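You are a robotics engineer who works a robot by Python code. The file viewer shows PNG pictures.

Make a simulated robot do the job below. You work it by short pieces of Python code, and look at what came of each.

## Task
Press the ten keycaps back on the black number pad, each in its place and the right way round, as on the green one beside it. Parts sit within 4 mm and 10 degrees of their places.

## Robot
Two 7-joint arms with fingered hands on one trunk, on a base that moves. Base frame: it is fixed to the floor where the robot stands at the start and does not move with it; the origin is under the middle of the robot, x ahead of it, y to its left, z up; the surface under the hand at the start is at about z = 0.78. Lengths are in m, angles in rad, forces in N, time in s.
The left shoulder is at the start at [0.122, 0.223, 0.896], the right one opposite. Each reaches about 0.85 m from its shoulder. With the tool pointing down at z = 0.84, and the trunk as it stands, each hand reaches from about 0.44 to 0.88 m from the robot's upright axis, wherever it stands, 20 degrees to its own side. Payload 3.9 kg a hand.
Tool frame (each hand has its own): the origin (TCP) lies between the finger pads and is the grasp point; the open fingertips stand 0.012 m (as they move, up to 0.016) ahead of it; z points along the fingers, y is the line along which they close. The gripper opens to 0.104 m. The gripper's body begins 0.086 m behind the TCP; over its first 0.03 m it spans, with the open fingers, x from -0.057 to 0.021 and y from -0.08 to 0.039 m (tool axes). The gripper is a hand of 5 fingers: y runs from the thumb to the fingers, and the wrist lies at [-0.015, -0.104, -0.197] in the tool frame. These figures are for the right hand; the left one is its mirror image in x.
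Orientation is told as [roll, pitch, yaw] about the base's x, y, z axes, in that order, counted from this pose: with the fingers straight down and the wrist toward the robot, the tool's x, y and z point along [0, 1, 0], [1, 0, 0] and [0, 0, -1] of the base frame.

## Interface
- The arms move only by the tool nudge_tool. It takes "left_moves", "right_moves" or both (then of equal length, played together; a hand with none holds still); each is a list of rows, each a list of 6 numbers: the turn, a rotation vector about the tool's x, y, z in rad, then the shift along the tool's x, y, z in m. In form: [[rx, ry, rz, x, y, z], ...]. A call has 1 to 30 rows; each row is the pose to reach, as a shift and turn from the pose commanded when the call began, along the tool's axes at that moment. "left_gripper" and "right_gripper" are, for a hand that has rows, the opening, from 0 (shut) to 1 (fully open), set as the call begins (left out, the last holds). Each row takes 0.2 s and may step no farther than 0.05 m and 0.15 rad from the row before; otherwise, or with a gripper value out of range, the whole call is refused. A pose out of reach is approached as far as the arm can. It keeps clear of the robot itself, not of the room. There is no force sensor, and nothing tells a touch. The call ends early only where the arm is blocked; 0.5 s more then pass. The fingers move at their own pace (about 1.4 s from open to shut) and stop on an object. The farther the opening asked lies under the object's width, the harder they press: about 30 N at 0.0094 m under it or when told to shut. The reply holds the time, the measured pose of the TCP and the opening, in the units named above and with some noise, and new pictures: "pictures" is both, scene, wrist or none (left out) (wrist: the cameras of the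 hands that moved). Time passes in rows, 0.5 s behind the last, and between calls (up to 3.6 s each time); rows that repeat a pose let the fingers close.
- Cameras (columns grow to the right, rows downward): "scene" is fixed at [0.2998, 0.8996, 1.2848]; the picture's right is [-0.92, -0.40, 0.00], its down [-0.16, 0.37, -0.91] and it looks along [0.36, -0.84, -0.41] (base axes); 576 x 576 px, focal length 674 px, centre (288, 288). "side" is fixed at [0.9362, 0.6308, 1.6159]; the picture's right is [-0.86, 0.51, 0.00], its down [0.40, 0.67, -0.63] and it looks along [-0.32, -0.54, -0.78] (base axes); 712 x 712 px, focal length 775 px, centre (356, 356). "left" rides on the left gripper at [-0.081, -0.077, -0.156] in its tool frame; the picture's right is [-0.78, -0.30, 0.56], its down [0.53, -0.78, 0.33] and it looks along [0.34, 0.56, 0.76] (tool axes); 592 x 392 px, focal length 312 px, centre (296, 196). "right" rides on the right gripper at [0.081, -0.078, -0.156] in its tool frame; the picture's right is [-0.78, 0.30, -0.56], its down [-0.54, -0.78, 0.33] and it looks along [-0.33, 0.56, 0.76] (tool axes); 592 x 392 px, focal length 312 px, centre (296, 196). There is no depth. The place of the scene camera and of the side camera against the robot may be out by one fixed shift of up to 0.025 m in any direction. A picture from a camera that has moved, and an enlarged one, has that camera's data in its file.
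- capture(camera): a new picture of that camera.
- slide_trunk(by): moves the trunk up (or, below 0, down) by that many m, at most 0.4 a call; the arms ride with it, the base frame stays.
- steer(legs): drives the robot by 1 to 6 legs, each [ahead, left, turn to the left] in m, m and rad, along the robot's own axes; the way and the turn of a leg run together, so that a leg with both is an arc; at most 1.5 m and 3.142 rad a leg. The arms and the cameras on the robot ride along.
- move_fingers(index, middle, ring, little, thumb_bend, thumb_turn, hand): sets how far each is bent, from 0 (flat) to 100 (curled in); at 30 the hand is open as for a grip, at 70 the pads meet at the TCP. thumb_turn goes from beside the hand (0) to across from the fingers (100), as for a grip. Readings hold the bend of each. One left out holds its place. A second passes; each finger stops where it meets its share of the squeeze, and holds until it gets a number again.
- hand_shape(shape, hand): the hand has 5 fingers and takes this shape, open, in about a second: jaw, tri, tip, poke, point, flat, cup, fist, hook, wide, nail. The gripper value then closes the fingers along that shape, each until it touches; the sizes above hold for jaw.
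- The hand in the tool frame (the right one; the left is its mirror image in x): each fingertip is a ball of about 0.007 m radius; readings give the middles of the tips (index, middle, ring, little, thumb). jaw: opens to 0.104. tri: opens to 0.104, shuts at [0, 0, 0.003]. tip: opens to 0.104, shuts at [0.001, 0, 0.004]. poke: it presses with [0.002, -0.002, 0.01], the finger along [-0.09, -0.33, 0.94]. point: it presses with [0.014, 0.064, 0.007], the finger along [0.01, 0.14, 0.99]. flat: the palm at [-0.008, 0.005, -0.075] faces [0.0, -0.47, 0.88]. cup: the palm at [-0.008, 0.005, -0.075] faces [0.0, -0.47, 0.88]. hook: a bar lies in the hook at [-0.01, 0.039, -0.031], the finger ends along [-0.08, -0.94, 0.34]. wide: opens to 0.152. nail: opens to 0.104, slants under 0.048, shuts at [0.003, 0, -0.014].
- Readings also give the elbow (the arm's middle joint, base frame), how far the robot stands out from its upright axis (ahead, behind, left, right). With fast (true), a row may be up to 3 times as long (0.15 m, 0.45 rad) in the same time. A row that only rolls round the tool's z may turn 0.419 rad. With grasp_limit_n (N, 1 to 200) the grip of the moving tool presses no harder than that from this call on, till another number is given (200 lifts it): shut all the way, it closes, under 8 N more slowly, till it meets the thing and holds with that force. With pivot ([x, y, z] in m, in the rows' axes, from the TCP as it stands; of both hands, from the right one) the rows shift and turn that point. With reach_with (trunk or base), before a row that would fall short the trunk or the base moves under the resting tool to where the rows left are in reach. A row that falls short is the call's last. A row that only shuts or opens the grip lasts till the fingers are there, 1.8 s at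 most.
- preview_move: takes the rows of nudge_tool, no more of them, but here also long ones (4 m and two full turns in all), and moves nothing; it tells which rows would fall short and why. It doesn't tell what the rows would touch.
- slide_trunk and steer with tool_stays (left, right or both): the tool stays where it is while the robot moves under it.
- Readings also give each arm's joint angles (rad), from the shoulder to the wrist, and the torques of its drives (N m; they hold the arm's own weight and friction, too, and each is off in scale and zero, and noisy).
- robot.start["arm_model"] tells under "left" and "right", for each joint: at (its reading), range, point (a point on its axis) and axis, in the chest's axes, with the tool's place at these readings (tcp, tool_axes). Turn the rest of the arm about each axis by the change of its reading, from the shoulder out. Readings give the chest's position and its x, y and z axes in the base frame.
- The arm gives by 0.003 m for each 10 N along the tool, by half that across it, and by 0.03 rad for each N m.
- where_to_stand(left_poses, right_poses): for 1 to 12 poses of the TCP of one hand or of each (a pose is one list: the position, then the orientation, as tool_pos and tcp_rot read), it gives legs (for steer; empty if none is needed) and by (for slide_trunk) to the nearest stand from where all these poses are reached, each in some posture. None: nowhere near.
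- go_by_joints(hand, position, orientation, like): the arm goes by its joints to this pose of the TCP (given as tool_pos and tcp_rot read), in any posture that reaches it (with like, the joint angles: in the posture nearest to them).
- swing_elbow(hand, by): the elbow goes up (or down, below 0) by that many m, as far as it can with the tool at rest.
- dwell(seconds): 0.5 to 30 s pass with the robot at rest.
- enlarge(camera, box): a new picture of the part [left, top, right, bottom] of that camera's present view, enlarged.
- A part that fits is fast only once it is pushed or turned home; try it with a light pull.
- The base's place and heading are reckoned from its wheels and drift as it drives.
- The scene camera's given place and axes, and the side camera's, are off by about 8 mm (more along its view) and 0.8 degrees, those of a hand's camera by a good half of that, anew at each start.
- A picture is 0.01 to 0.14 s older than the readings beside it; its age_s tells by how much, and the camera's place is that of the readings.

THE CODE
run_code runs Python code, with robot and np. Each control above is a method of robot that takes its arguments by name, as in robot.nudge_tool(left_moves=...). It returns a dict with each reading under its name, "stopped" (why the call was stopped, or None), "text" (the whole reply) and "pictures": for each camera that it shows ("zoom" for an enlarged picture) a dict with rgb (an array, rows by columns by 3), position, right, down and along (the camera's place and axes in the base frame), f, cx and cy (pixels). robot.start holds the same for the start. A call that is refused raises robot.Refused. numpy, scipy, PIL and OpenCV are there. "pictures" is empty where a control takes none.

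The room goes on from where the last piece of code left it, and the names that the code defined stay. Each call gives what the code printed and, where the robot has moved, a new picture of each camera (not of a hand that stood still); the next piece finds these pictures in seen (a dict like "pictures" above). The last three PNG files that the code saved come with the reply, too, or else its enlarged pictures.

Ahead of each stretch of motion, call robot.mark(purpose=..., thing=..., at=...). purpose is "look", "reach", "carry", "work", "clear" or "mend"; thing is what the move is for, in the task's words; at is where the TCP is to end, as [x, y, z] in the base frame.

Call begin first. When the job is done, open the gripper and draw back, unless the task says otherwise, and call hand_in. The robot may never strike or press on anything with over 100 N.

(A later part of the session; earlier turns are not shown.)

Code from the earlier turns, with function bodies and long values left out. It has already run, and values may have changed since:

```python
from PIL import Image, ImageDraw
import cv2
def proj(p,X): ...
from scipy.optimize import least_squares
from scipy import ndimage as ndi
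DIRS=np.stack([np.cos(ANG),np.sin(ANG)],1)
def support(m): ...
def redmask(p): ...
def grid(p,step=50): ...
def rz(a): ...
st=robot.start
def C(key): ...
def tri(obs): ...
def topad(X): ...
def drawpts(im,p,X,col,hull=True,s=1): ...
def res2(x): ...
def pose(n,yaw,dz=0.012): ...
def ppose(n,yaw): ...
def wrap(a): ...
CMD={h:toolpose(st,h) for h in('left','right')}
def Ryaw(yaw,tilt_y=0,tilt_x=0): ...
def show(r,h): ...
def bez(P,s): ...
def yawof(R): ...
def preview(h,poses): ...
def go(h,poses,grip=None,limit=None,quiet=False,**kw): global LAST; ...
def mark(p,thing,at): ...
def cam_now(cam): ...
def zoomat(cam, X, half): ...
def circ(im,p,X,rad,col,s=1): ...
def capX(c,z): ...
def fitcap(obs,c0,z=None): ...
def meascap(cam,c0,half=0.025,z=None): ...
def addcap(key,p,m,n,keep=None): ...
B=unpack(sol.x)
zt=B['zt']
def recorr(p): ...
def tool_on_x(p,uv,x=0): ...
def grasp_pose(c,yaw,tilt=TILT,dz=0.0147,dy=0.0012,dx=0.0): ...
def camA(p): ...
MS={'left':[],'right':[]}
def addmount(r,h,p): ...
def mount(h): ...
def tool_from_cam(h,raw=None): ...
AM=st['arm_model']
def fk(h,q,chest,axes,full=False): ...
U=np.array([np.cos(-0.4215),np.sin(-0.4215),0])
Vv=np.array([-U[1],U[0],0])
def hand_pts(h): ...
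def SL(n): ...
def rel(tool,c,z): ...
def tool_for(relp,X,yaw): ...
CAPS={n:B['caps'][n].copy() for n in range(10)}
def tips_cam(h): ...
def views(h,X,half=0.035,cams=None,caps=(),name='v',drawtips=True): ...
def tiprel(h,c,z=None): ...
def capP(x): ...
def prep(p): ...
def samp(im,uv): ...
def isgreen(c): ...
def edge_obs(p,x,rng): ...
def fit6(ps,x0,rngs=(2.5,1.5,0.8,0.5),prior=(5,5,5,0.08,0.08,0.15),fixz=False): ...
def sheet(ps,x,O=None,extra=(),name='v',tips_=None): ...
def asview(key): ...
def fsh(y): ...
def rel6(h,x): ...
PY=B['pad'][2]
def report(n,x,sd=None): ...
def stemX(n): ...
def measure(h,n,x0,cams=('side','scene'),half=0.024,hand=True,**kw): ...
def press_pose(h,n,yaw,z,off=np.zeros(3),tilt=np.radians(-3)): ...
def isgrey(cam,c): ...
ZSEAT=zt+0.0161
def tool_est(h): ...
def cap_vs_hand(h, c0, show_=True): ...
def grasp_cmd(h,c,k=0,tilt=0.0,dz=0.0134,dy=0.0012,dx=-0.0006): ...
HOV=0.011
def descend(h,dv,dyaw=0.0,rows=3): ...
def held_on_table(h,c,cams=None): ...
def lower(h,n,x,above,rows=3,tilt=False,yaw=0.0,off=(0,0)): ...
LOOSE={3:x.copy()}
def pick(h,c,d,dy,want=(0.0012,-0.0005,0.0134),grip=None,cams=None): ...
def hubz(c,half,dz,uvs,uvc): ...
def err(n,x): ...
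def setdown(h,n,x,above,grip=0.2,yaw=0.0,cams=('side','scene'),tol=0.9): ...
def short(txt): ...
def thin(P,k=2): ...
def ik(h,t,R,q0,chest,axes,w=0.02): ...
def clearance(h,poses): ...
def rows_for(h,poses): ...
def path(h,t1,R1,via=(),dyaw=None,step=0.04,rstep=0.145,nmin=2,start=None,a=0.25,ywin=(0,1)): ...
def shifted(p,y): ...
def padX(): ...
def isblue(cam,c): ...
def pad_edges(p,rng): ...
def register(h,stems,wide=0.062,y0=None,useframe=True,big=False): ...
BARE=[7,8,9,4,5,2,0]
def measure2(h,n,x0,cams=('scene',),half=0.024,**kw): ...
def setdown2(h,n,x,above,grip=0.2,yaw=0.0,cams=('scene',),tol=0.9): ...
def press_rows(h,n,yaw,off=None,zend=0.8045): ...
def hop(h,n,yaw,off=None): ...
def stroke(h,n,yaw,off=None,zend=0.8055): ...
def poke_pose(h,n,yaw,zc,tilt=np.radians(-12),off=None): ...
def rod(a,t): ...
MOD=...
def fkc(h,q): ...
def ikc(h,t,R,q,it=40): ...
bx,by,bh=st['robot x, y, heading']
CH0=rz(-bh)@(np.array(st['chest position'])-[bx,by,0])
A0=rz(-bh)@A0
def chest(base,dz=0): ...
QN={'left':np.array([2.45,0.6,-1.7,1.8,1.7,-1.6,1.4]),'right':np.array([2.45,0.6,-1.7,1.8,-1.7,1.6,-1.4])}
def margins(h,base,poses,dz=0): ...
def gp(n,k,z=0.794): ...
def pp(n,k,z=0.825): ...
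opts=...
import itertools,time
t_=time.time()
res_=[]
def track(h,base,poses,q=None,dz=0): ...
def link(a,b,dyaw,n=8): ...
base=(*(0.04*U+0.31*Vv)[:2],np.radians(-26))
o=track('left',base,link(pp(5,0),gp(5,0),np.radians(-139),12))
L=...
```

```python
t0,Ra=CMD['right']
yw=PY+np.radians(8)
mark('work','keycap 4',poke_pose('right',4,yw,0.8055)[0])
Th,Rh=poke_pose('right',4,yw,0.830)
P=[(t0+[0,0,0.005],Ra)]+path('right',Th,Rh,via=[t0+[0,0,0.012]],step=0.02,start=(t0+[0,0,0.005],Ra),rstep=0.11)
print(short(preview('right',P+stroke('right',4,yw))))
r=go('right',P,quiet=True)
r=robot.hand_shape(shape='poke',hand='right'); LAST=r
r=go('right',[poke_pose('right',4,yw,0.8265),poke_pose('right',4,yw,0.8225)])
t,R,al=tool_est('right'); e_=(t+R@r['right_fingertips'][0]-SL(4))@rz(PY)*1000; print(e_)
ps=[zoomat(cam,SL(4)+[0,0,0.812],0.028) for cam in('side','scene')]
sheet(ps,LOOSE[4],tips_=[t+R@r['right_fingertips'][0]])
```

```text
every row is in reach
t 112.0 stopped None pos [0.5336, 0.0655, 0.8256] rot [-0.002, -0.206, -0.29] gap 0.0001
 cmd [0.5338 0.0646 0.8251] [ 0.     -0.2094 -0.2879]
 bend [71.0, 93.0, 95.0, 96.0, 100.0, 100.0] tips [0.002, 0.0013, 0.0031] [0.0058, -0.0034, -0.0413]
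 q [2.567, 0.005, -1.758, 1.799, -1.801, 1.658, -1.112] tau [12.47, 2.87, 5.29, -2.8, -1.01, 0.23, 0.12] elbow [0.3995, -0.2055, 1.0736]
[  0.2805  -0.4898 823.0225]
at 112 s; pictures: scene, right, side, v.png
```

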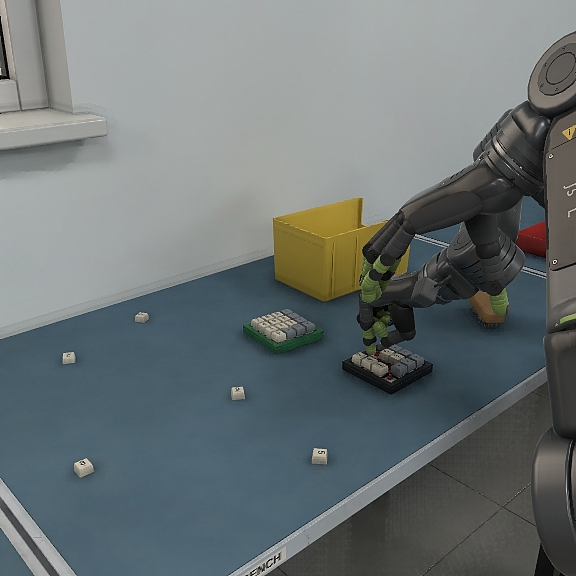

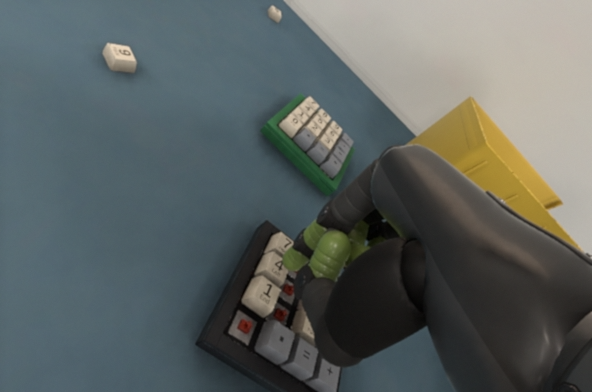

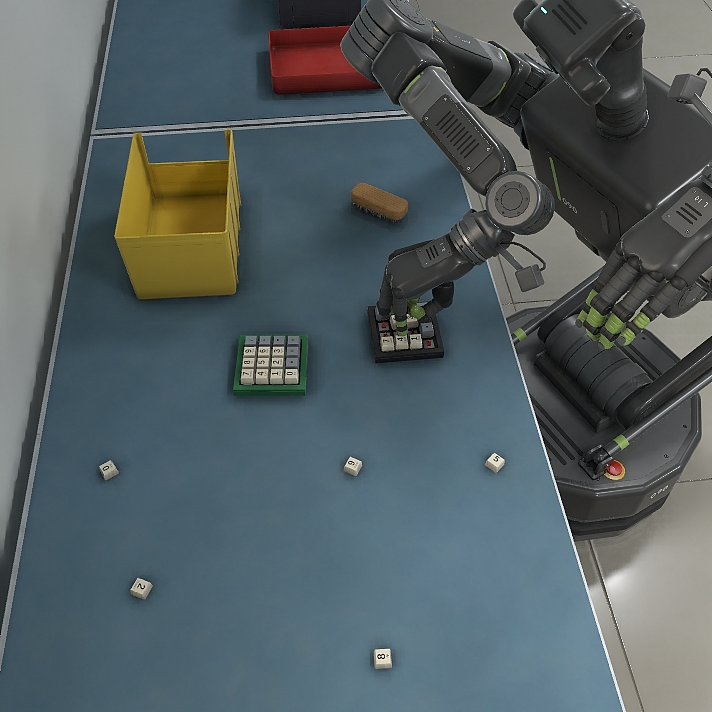

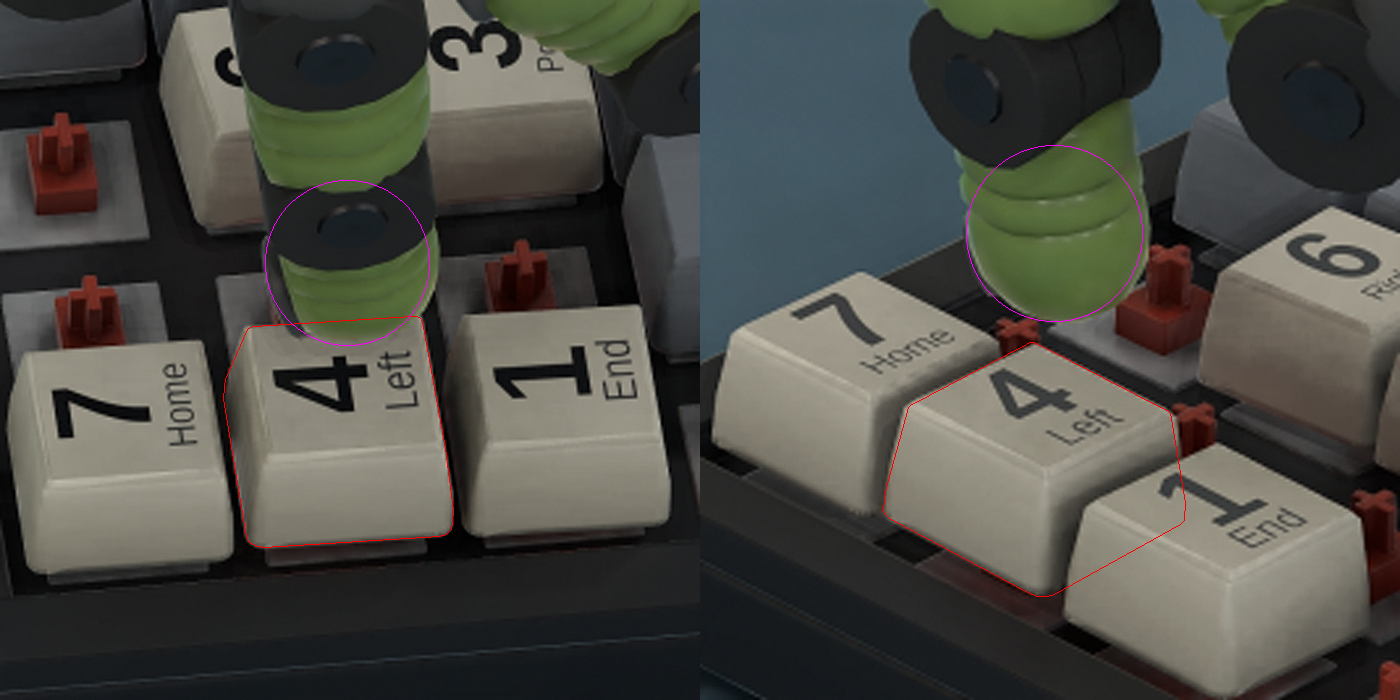

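```python
r=go('right',stroke('right',4,yw))
t0,Ra=CMD['right']; Tk=np.array([0.47,-0.28,0.94])
P=[(t0+[0,0,0.006],Ra)]+path('right',Tk,Ryaw(0.0),via=[t0+[0,0,0.10]],step=0.045,start=(t0+[0,0,0.006],Ra),ywin=(0.15,1))
print(short(preview('right',P)),clearance('right',P))
mark('clear','keycap 4',Tk)
r=go('right',P)
x,ps=measure('right',4,[*SL(4)[:2],ZSEAT,0,0,PY],rngs=(1.2,0.8,0.5),half=0.05,hand=False)
```

```text
t 113.1 stopped None pos [0.5317, 0.0634, 0.8133] rot [0.004, -0.214, -0.292] gap 0.0001
 cmd [0.5338 0.0646 0.8081] [ 0.     -0.2094 -0.2879]
 bend [71.0, 93.0, 95.0, 96.0, 100.0, 100.0] tips [0.0018, -0.0001, 0.0025] [0.0058, -0.0034, -0.0413]
 q [2.546, -0.002, -1.778, 1.815, -1.827, 1.651, -1.079] tau [9.11, 1.47, 3.71, -1.34, 0.4, -0.31, 0.02] elbow [0.403, -0.2027, 1.065]
every row is in reach {'bin': np.float64(0.099), 'brush': np.float64(0.106)}
t 116.9 stopped None pos [0.4699, -0.2785, 0.9409] rot [0.0, -0.004, 0.005] gap 0.0001
 cmd [ 0.47 -0.28  0.94] [0. 0. 0.]
 bend [71.0, 93.0, 95.0, 96.0, 100.0, 100.0] tips [0.0036, -0.0018, 0.0023] [0.0058, -0.0034, -0.0413]
 q [2.676, 1.192, -1.449, 2.1, -1.475, 1.7, -2.231] tau [7.14, -6.69, 5.2, -2.81, -0.72, -0.56, 0.11] elbow [0.2313, -0.5193, 0.985]
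cap 4: up 0.03 left -0.00 above seat -0.02 tilt [-1. -1.] yaw 0.4 [0.11 0.16 0.13 0.83 0.9  0.76]
at 117 s; pictures: scene, right, side, v.png
```

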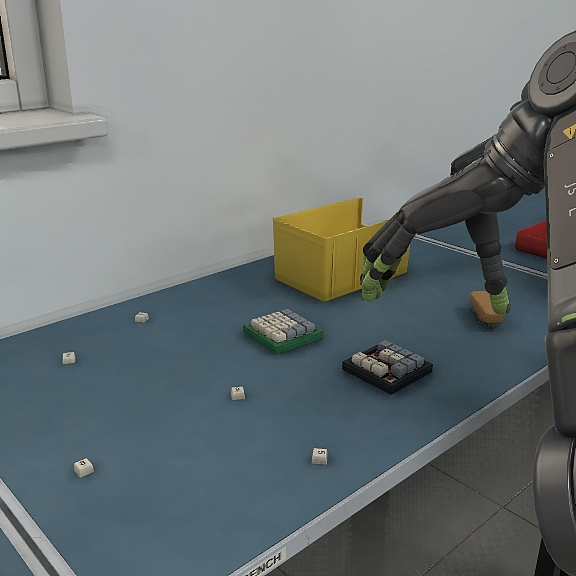

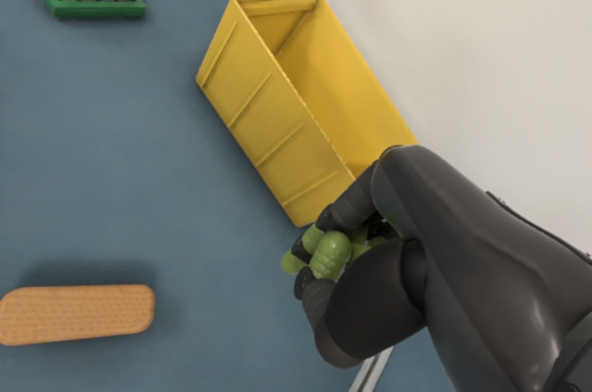

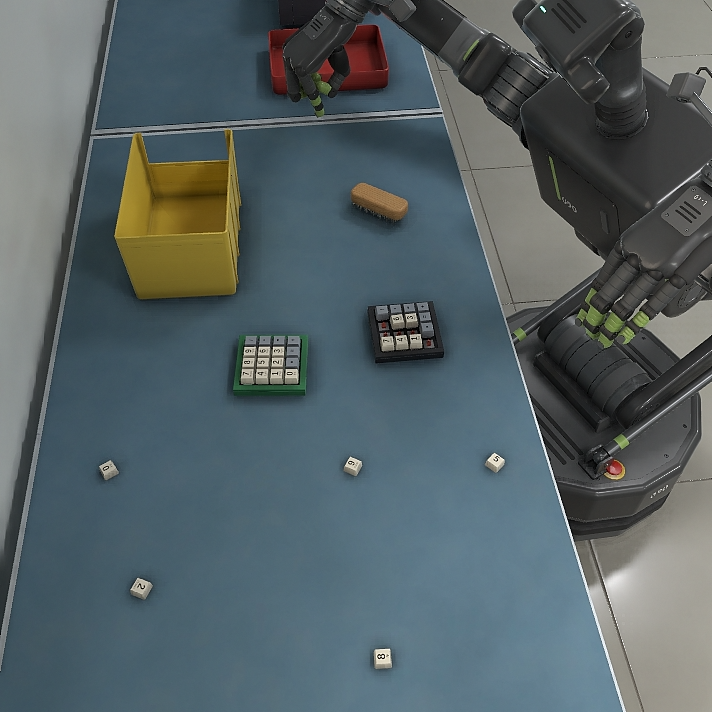

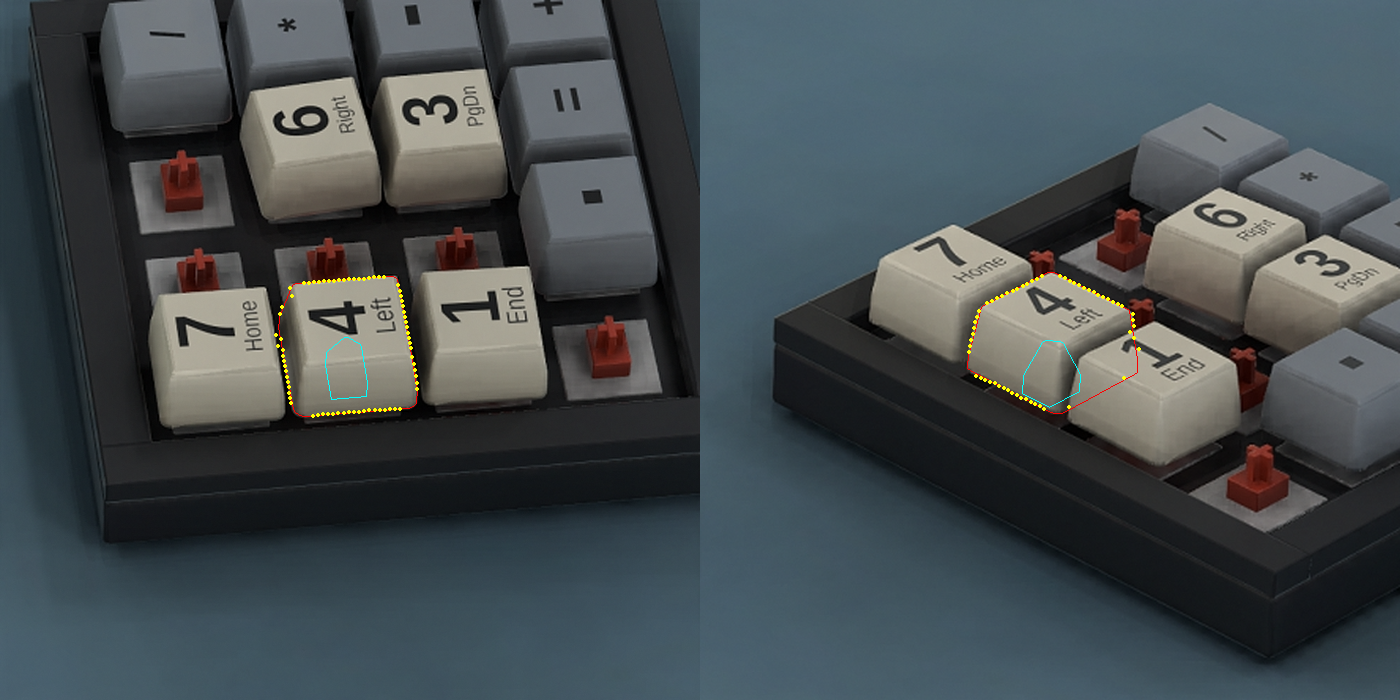

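```python
cur=np.array(LAST['robot x, y, heading'])
def virt(base,poses):
    Rm=rz(cur[2]-base[2]); return [(np.r_[cur[:2],0]+Rm@(t-np.r_[base[:2],0]),Rm@R) for t,R in poses]
import re
def pv(base,poses):
    txt=preview('left',virt(base,poses)).split('\n')[0]
    if 'every row' in txt: return 'ok'
    m=re.search(r'row ([\d, ]+) \(row \d+: (.*?); short by ([\d.]+) m and ([\d.]+)',txt)
    return f"{m.group(1)}|{m.group(2)[:40]}|{m.group(3)}" if m else txt[:200]
def trip(n,k,dy_):
    g=gp(n,k); p=pp(n,k,0.816)
    return [(pp(n,0)[0]+[0.03,0.05,0.05],Ryaw(PY+k*np.pi/4)),p]+link(p,g,np.radians(dy_),5)[1:]+link(g,p,np.radians(-dy_),5)[1:]
for u,v,hd in ((0,0,0),(0.035,0.30,-24),(0.02,0.30,-32),(0.0,0.27,-32),(0.0,0.35,-40),(0.03,0.38,-32),(0.03,0.2,-24)):
    base=(*(u*U+v*Vv)[:2],np.radians(hd)); print((u,v,hd))
    for nm,n,k,dy_ in (('5c',5,0,-139),('2',2,-1,152),('0',0,0,29),('8',8,0,-3),('9',9,0,-32)):
        print('   ',nm,pv(base,trip(n,k,dy_)))
```

```text
(0, 0, 0)
    5c ok
    2 5, 6, 7|the arm is stretched|0.005
    0 5, 6, 7|the arm is stretched|0.006
    8 ok
    9 ok
(0.035, 0.3, -24)
    5c 1, 2, 3|the arm would meet the robot's body|0.093
    2 ok
    0 1, 2, 3, 4, 5|the arm would meet the robot's body|0.08
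    8 1, 2, 3|the arm would meet the robot's body|0.082
    9 1, 2, 3, 4|the arm would meet the robot's body|0.104
(0.02, 0.3, -32)
    5c ok
    2 ok
    0 1, 2, 3|the arm would meet the robot's body|0.026
    8 ok
    9 ok
(0.0, 0.27, -32)
    5c ok
    2 ok
    0 ok
    8 ok
    9 ok
(0.0, 0.35, -40)
    5c ok
    2 ok
    0 1, 2|the arm would meet the robot's body|0.02
    8 ok
    9 ok
(0.03, 0.38, -32)
    5c 1, 2, 3, 4|the arm would meet the robot's body|0.119
    2 ok
    0 1, 2, 3, 4, 5|the arm would meet the robot's body|0.113
    8 1, 2, 3|the arm would meet the robot's body|0.107
    9 1, 2, 3, 4|the arm would meet the robot's body|0.125
(0.03, 0.2, -24)
    5c ok
    2 ok
    0 ok
    8 ok
    9 ok
at 117 s; pictures: scene, side
```

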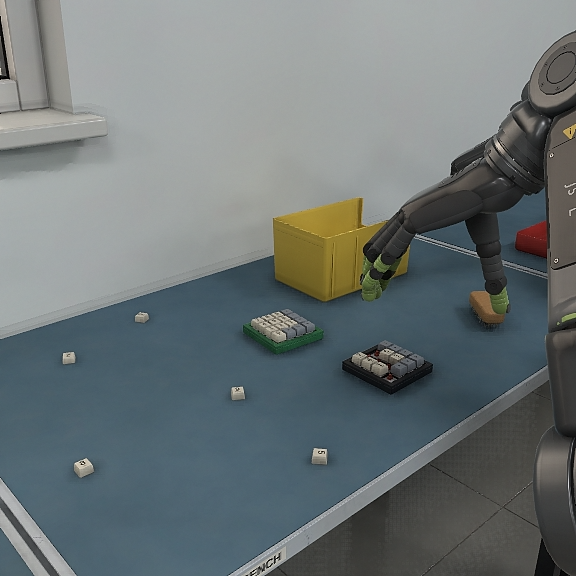

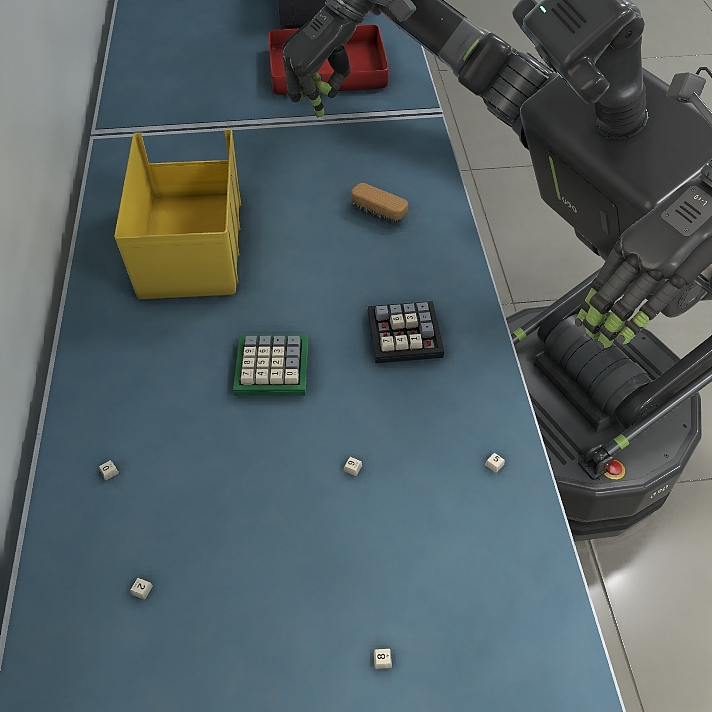

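```python
REF={cam:zoomat(cam,[B['pad'][0],B['pad'][1],zt+0.02],0.058) for cam in('side','scene')}
c=CAPS[5]; T,Rg=grasp_cmd('left',c,dz=0.0136); t0=CMD['left'][0]
P=path('left',T+[0,0,HOV],Rg,via=[[0.50,0.29,0.93],T+[0,0,0.07]],step=0.045,dyaw=np.radians(-164),a=0.18)
txt=preview('left',P+[(T,Rg)]); print(len(P),txt)
q=np.array(LAST['left_joint angles'])
for a in track('left',cur,P,q=q)[::3]: print(round(a[0],2),a[2].round(2),a[3][3].round(3))
Tp=SL(5)+[0,0,0.824]
P2=path('left',Tp,Ryaw(PY),via=[T+[0,0,0.07],Tp+[0,0,0.05]],dyaw=np.radians(139),start=(T,Rg),a=0.18)
print(len(P2),short(preview('left',thin(P)+[(T,Rg)]+thin(P2))))
```

```text
25 every row is in reach
left fingertips at the last pose, as now bent (base frame): [[0.473, 0.264, 0.792], [0.477, 0.247, 0.791], [0.48, 0.23, 0.795], [0.487, 0.217, 0.814], [0.587, 0.291, 0.793]]
0.07 [ 2.78  1.14 -1.27  1.97  1.82 -1.94  0.88] [0.224 0.513 1.011]
0.17 [ 2.68  1.18 -1.22  1.95  1.86 -1.84  0.64] [0.224 0.52  0.992]
0.32 [ 2.51  1.22 -1.19  1.87  1.98 -1.68  0.18] [0.228 0.526 0.968]
0.37 [ 2.37  1.19 -1.2   1.75  2.13 -1.63 -0.3 ] [0.246 0.522 0.955]
0.3 [ 2.27  1.1  -1.25  1.59  2.25 -1.7  -0.76] [0.278 0.507 0.95 ]
0.18 [ 2.25  0.98 -1.38  1.43  2.33 -1.83 -1.2 ] [0.312 0.485 0.952]
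0.08 [ 2.32  0.85 -1.66  1.31  2.4  -1.92 -1.67] [0.339 0.457 0.971]
0.06 [ 2.45  0.72 -2.01  1.27  2.47 -1.95 -2.14] [0.355 0.426 1.006]
0.08 [ 2.52  0.65 -2.18  1.28  2.5  -1.93 -2.33] [0.359 0.41  1.025]
21 every row is in reach
at 117 s; pictures: scene, side, 571_zoom.png, 572_zoom.png
```

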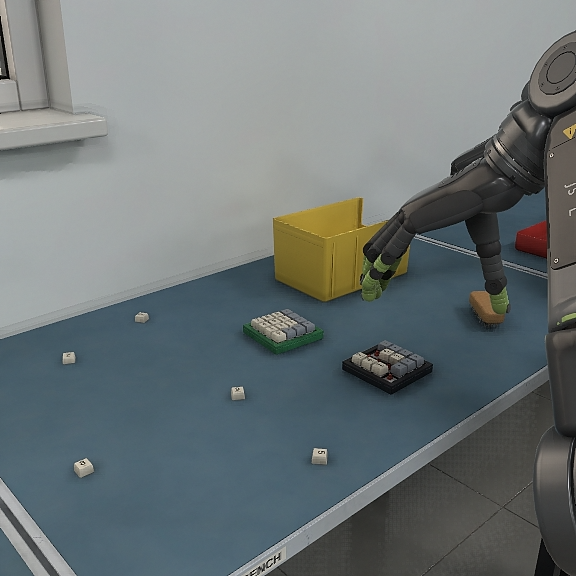

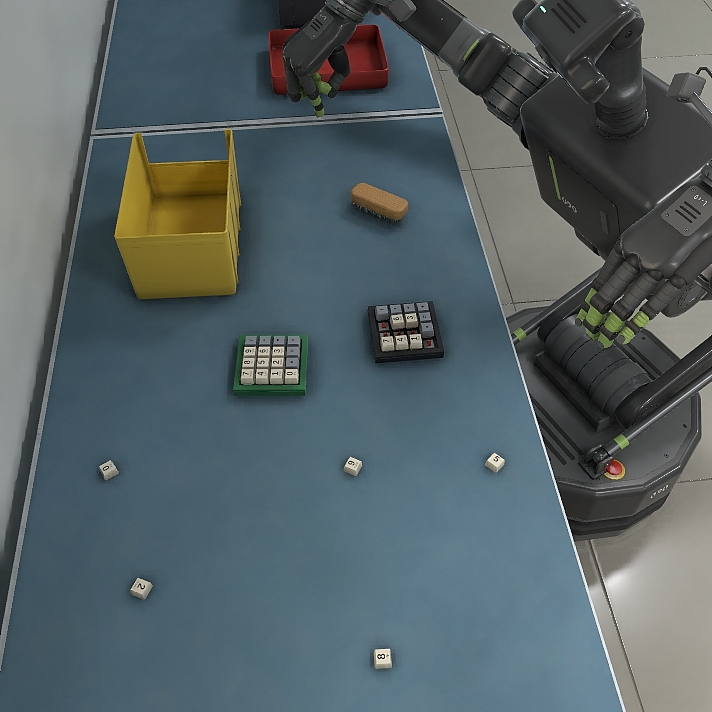

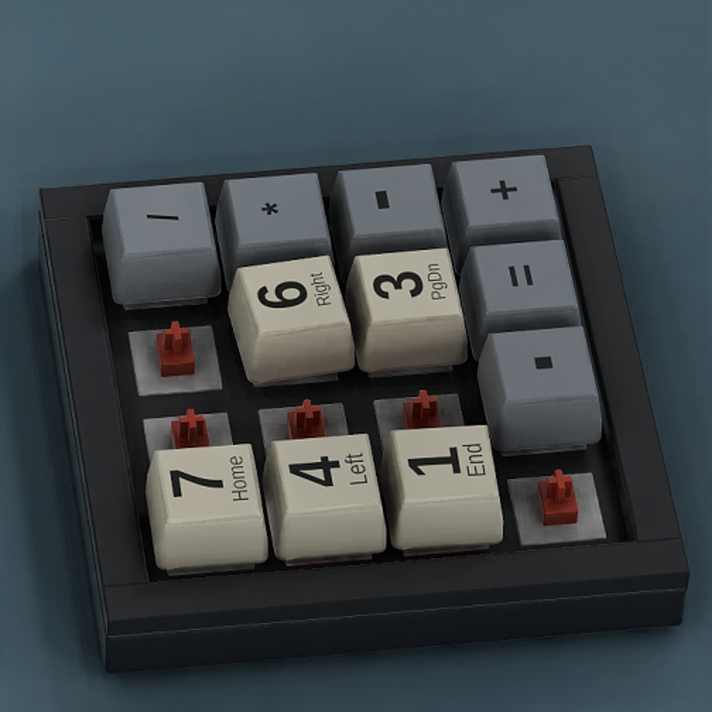

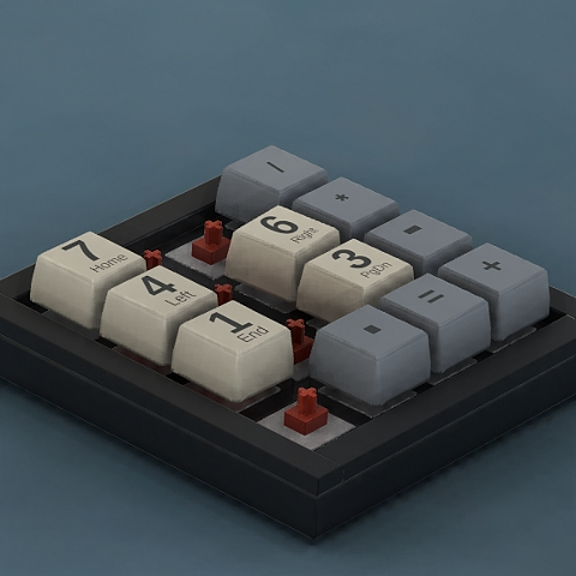

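```python
mark('reach','keycap 5',T)
r=robot.hand_shape(shape='tip',hand='left'); LAST=r
P=path('left',T+[0,0,0.013],Rg,via=[[0.50,0.29,0.93],T+[0,0,0.07]],step=0.045,dyaw=np.radians(-164),a=0.18)
r=go('left',P,grip=0.25)
d,dy,xc=cap_vs_hand('left',c); print(tool_est('left')[2])
```

```text
t 124.1 stopped None pos [0.5299, 0.2738, 0.8087] rot [-0.002, -0.004, -2.855] gap 0.0286
 cmd [0.5318 0.275  0.8066] [ 0.      0.     -2.8588]
 bend [60.0, 93.0, 95.0, 96.0, 60.0, 100.0] tips [-0.0009, 0.0201, 0.0048] [0.0001, -0.021, 0.0027]
 q [2.403, 0.716, -1.944, 1.295, 2.4, -2.007, -2.218] tau [14.76, -1.33, 5.92, -1.86, 0.48, -0.57, 0.08] elbow [0.3592, 0.4253, 0.998]
TCP from cap (along, left, up) mm [ 2.26  2.29 27.61] cap yaw - tool yaw -0.1 z ests [28.7 27.5 26.6] cap [ 0.5293  0.2759 -2.8558] 67
[[0.5299 0.2738 0.8087]
 [0.5278 0.2731 0.8075]
 [0.5318 0.275  0.8066]]
at 124 s; pictures: scene, left, side, v.png
```

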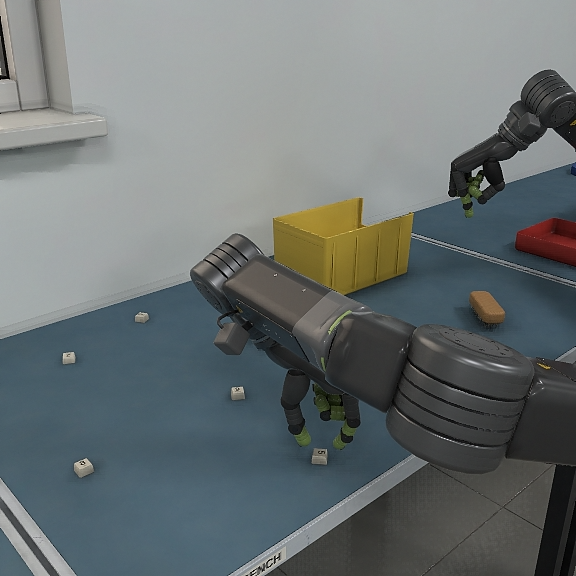

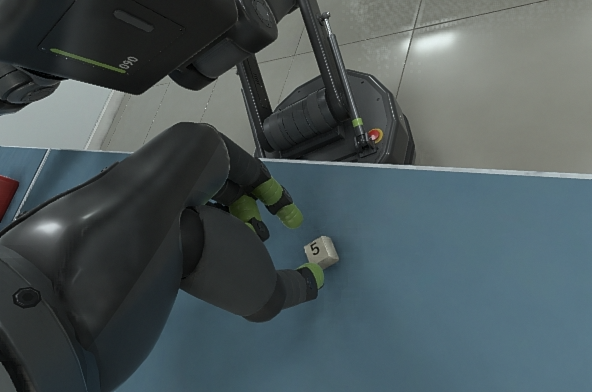

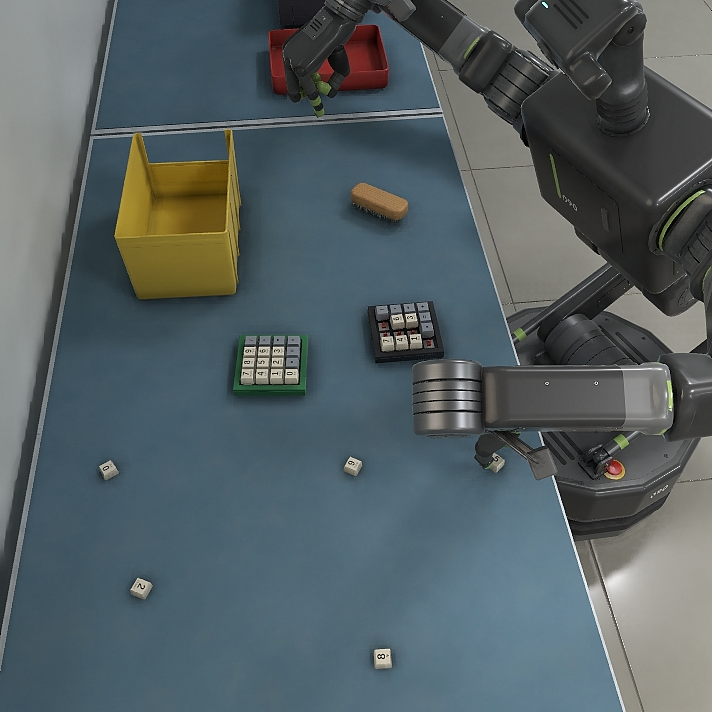

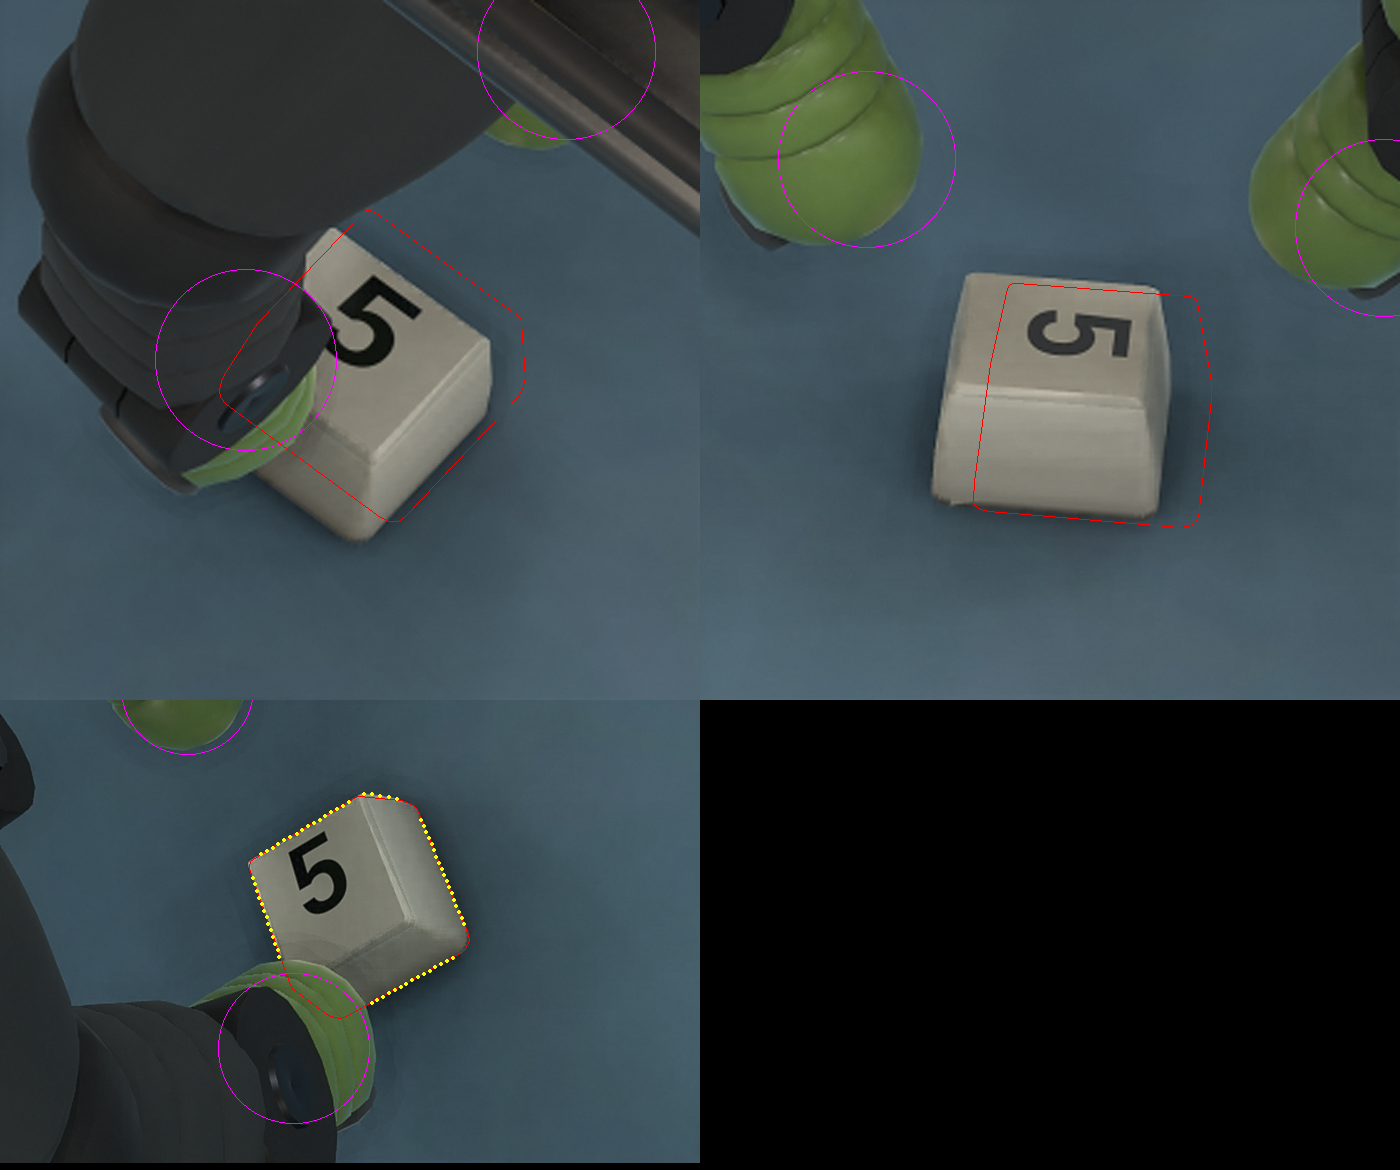

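```python
dl=np.array([0.0007,-0.0028,0]); mt,mR=mount('left')
B['cam']['left']=B['cam']['left'].copy(); B['cam']['left'][3:]+=mR.T@dl; MS['left']=[(mt-dl,mR)]
d,dy,xc=cap_vs_hand('left',c,show_=False); print(tool_est('left')[2])
def hubviews(h,half=0.02):
    t,R,al=tool_est(h); sx=1 if h=='right' else -1
    X=t+R@[sx*0.008,-0.030,-0.016]
    ps=[zoomat(cam,X,half) for cam in('side','scene',h)]
    M=Image.new('RGB',(1900,712))
    for p,x_ in zip(ps,(0,715,1295)): M.paste(grid(p),(x_,0))
    M.save('a1.png'); return ps
HV=hubviews('left')
```

```text
TCP from cap (along, left, up) mm [ 2.25  2.29 27.6 ] cap yaw - tool yaw -0.1 z ests [28.7 27.5 26.6] cap [ 0.5322  0.276  -2.8556] 67
[[0.5299 0.2738 0.8087]
 [0.5307 0.2732 0.8075]
 [0.5318 0.275  0.8066]]
at 124 s; pictures: a1.png
```

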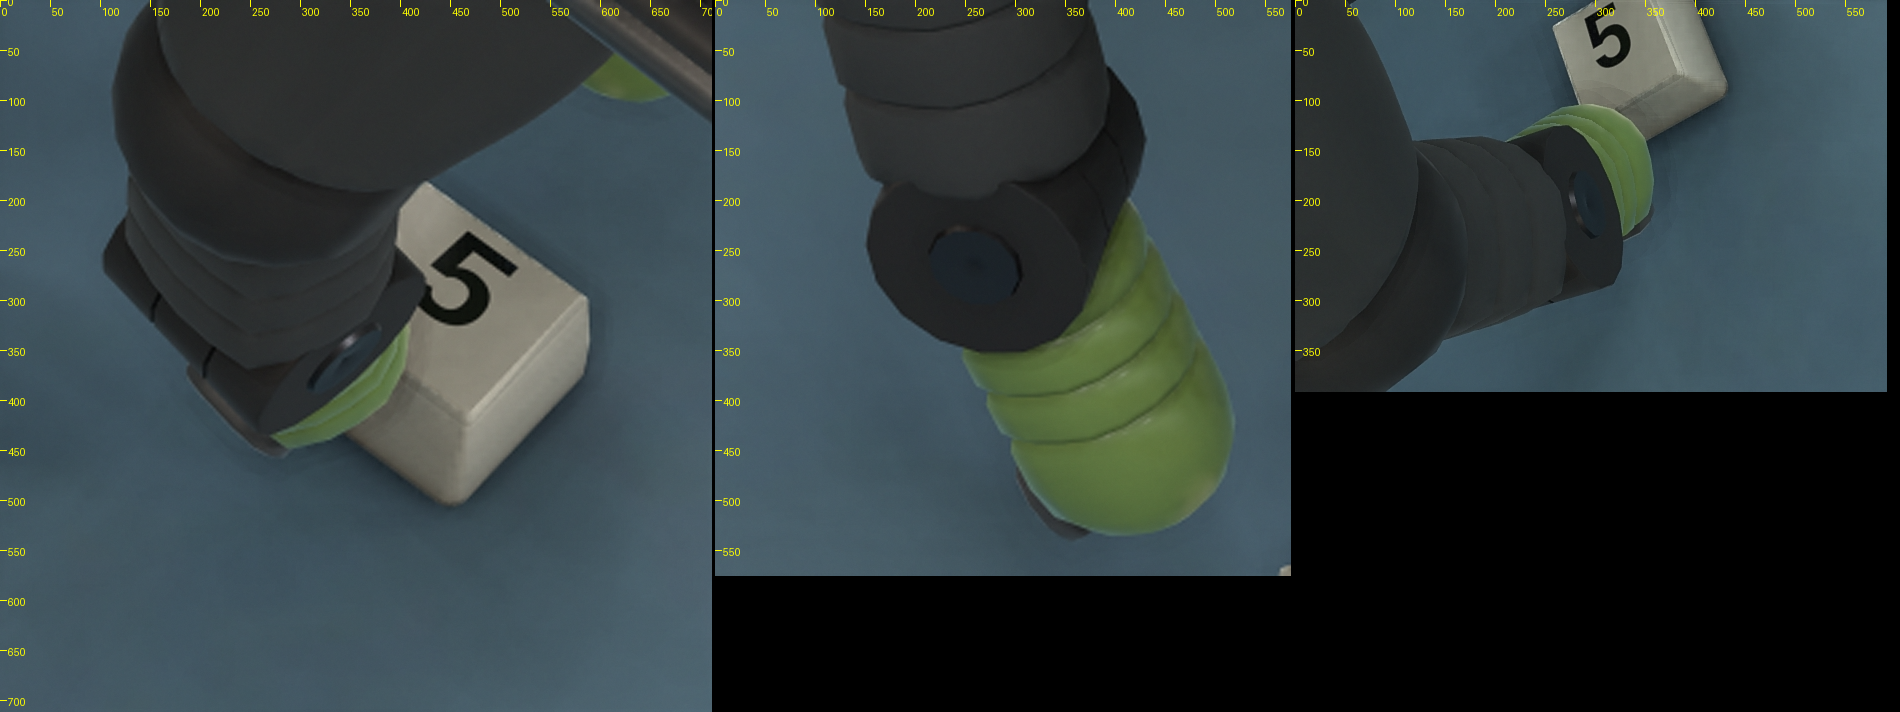

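```python
X,e=tri([(HV[0],(347,361)),(HV[1],(258,264))]); hz=(X-[c[0],c[1],zt])@rz(c[2])*1000; print(hz,e)
t,R,al=tool_est('left'); print('hub in tool',R.T@(X-t)*1000)
dz=0.0304-hz[2]/1000; print(dz)
dz=float(np.clip(dz,-0.0150,-0.0130))
d2=d.copy(); d2[1]=0.5*(d[1]+(hz[1]+8.3)/1000); print(d2)
x,ps=pick('left',c,d2,0,want=(0.0012,-0.0007,d[2]+dz),cams=('scene','left'))
```

```text
[-29.5742  -6.9532  45.217 ] [[-0.1, 0.5], [0.4, -0.3]]
hub in tool [ -8.134  -31.9912 -17.6912]
-0.014817026665366089
[0.0022 0.0018 0.0276]
descend [ -1.   -1.1 -14.8] 0.0
t 126.7 stopped None pos [0.531, 0.2757, 0.7927] rot [-0.002, -0.004, -2.855] gap 0.0134
 cmd [0.5325 0.2763 0.7918] [ 0.      0.     -2.8588]
 bend [64.0, 96.0, 98.0, 99.0, 65.0, 100.0] tips [-0.0018, 0.0146, 0.0044] [0.0, -0.0128, 0.0033]
 q [2.375, 0.726, -1.941, 1.311, 2.377, -1.983, -2.225] tau [14.51, -1.85, 5.81, -1.55, 0.43, -0.44, 0.03] elbow [0.3604, 0.428, 0.9925]
cap shift [ 2.44  0.03 -0.28] -1.2 z ests [12.7 12.9 11.8] tips [[13.5, -1.8, 8.4], [-13.9, 0.0, 9.4]]
at 127 s; pictures: scene, left, side, v.png
```

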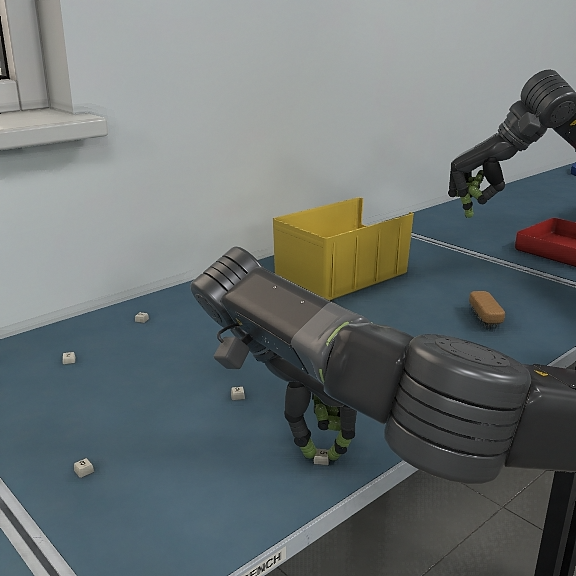

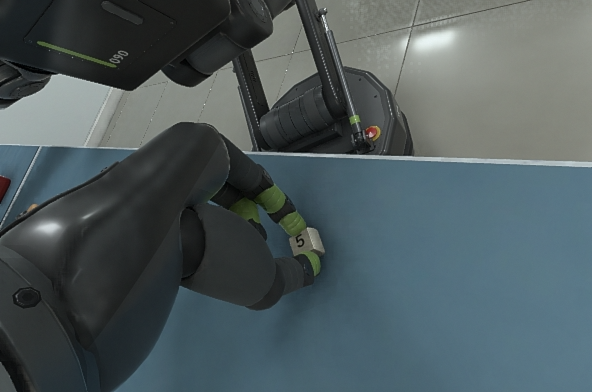

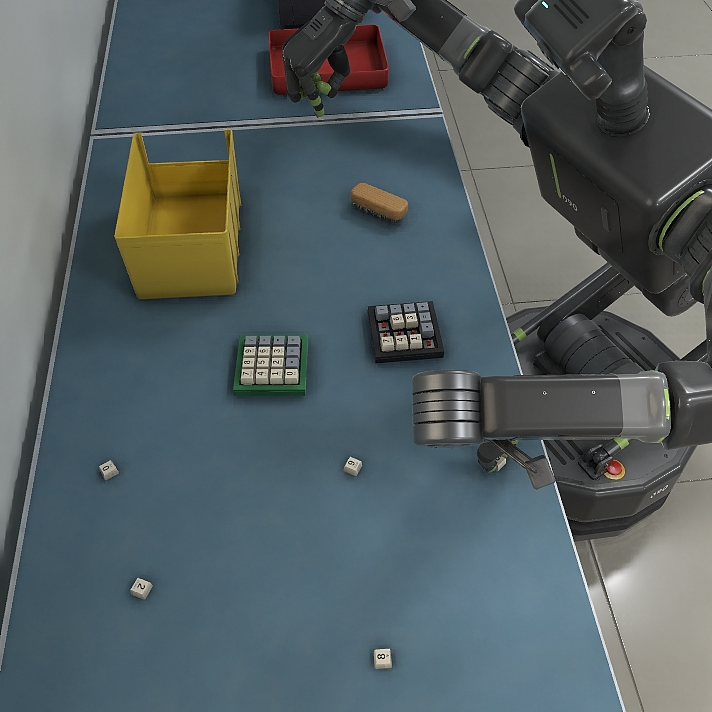

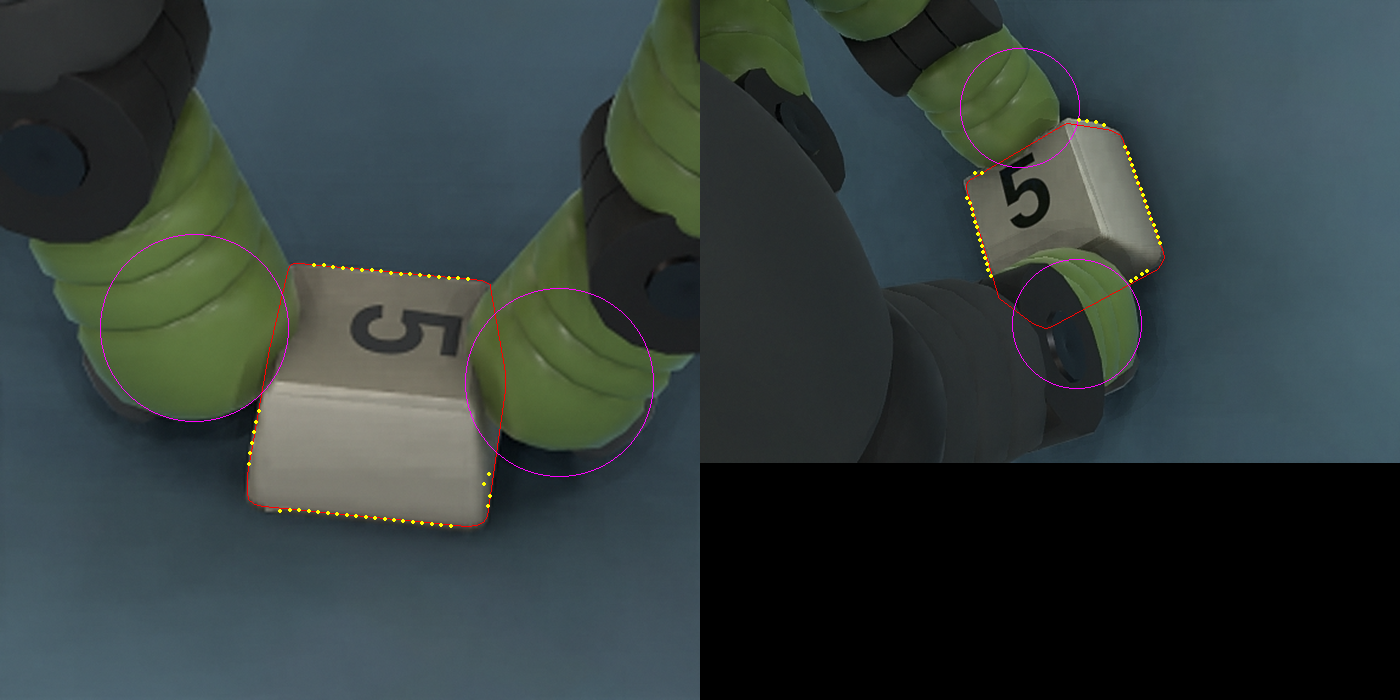

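```python
ZTOP=ZSEAT+0.0102
SEATED=[6,3,1,4,7,'/','*','-','+','=','.']
def ortho(p,k,half,res=8,z=None):
    g=np.arange(-half*res,half*res+1)/res/1000; Uu,Ll=np.meshgrid(g,g,indexing='ij')
    X=SL(k)+[0,0,ZTOP if z is None else z]+np.stack([Uu,Ll,0*Uu],-1)@rz(PY).T; uv=proj(p,X)
    gim=cv2.cvtColor(p['rgb'],cv2.COLOR_RGB2GRAY).astype(np.float32)
    o=cv2.remap(gim,(uv[...,0]-0.5).astype(np.float32),(uv[...,1]-0.5).astype(np.float32),cv2.INTER_LINEAR)
    return np.log(cv2.GaussianBlur(o,(0,0),1.5)+10)
def legend_obs(h,y,search=3.5):
    out=[]
    for k in SEATED:
        try: pz=zoomat(h,SL(k)+[0,0,ZTOP],0.02)
        except Exception: continue
        q=shifted(pz,y); a=ortho(REF['side'],k,6); b=ortho(q,k,6+search)
        hp=lambda z:z-cv2.GaussianBlur(z,(0,0),12)
        Cc=cv2.matchTemplate(hp(b),hp(a),cv2.TM_CCOEFF_NORMED); i,j=np.unravel_index(Cc.argmax(),Cc.shape)
        if Cc.max()<0.8 or min(i,j)==0 or max(i,j)==Cc.shape[0]-1: continue
        di=0.5*(Cc[i-1,j]-Cc[i+1,j])/(Cc[i-1,j]-2*Cc[i,j]+Cc[i+1,j]); dj=0.5*(Cc[i,j-1]-Cc[i,j+1])/(Cc[i,j-1]-2*Cc[i,j]+Cc[i,j+1])
        o=(np.array([i+di,j+dj])-(Cc.shape[0]-1)/2)/8/1000
        X=SL(k)+[0,0,ZTOP]; out.append((k,pz,X,proj(q,X+rz(PY)@[o[0],o[1],0])))
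    return out
def register(h,stems,wide=0.062,y0=None,big=False):
    p=zoomat(h,[B['pad'][0],B['pad'][1],zt+0.015],wide); y=np.zeros(6) if y0 is None else y0
    LO=legend_obs(h,y,search=8 if big else 3.5); obs=[]
    for it,rng in enumerate((None,1.5,0.8)):
        pe=pad_edges(shifted(p,y),rng) if rng else []
        if it==1:
            for n in stems:
                pz=zoomat(h,SL(n)+[0,0,B['zs']+0.004],0.02); m=redmask(pz); lab,k=ndi.label(m); qq=shifted(pz,y); q=proj(qq,SL(n)+[0,0,B['zs']+0.003])
                exp=cv2.contourArea(cv2.convexHull(proj(pz,stemX(n)).astype(np.float32)))
                for i in range(1,k+1):
                    ys,xs=np.nonzero(lab==i)
                    if len(ys)<0.3*exp: continue
                    dd=np.hypot(xs.mean()-q[0],ys.mean()-q[1])/np.sqrt(exp); ar=cv2.contourArea(cv2.convexHull(np.stack([xs,ys],1).astype(np.float32)))/exp
                    if dd<0.5 and 0.88<ar<1.2: obs.append((n,pz,support(lab==i)))
        def f(y):
            o=[np.zeros(1)]
            for k,pz,X,uv in LO:
                q=shifted(pz,y); o.append((proj(q,X)-uv)*((X-q['position'])@q['along'])/q['f']*1000/0.12)
            for n,pz,s in obs:
                q=shifted(pz,y); X=stemX(n); o.append(((proj(q,X)@DIRS.T).max(0)-s)*((X[0]-q['position'])@q['along'])/q['f']*1000/0.5)
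            if pe:
                q=shifted(p,y); o.append(((proj(q,np.array([e[0] for e in pe]))-np.array([e[1] for e in pe]))*np.array([e[2] for e in pe])).sum(1)/np.array([e[3] for e in pe])/0.6)
            return np.concatenate(o+[y[:3]/(np.array([0.01,0.01,0.002]) if big else 0.002),y[3:]/np.array([0.003,0.003,0.03 if big else 0.003])])
        s=least_squares(f,y,x_scale=1e-3,loss='soft_l1'); y=s.x
    print('register',h,'legends',[o[0] for o in LO],'stems',[o[0] for o in obs],'edges',len(pe),(y[:3]*1000).round(2),(y[3:]*1000).round(1),'legend rms',round(np.sqrt(np.mean(s.fun[1:1+2*len(LO)]**2))*0.12,2) if LO else None)
    return y
REL=rel6('left',x)
T,Rp=tool_for(REL,SL(5)+[0,0,ZSEAT+0.0155],PY); t0=CMD['left'][0]
P=path('left',T,Rp,via=[t0+[0,0,0.075],T+[0,0,0.05]],step=0.045,dyaw=np.radians(140),a=0.18)
txt=preview('left',P); print(len(P),short(txt)); print(np.array([p[0] for p in P])[-8:])
if 'every row' in txt:
    mark('carry','keycap 5',T-[0,0,0.011])
    r=go('left',P)
    x,ps=measure2('left',5,[*SL(5)[:2],ZSEAT+0.0155,0,0,PY],rngs=(4,3,2,1.2,0.8,0.5),prior=(5,5,5,0.03,0.03,0.08))
```

```text
21 every row is in reach
[[0.5274 0.1108 0.8546]
 [0.5269 0.0941 0.8523]
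 [0.5264 0.0777 0.8484]
 [0.526  0.0643 0.843 ]
 [0.5257 0.0552 0.8365]
 [0.5256 0.0506 0.8299]
 [0.5256 0.0494 0.8253]
 [0.5256 0.0493 0.8237]]
t 131.3 stopped None pos [0.523, 0.0482, 0.8252] rot [0.002, 0.002, -0.41] gap 0.0133
 cmd [0.5256 0.0493 0.8237] [ 0.      0.     -0.4074]
 bend [64.0, 97.0, 98.0, 99.0, 65.0, 100.0] tips [0.0002, 0.0137, 0.0042] [0.0, -0.0128, 0.0033]
 q [2.66, 0.602, -1.88, 2.075, 1.511, -1.066, 1.133] tau [11.25, -0.71, 6.21, -3.91, -0.61, 0.2, 0.02] elbow [0.3459, 0.3946, 1.0639]
register left legends [6, 3, 7, '-', '+', '=', '.'] stems [9, 2, 0] edges 34 [ 0.21 -1.26 -0.57] [ 3.7 -2.5 -2. ] legend rms 0.15
cap 5: up -2.11 left -2.82 above seat 14.66 tilt [3.3 1. ] yaw -0.3 [0.22 0.21 0.2  2.22 1.13 1.09]
at 131 s; pictures: scene, left, side, v.png
```

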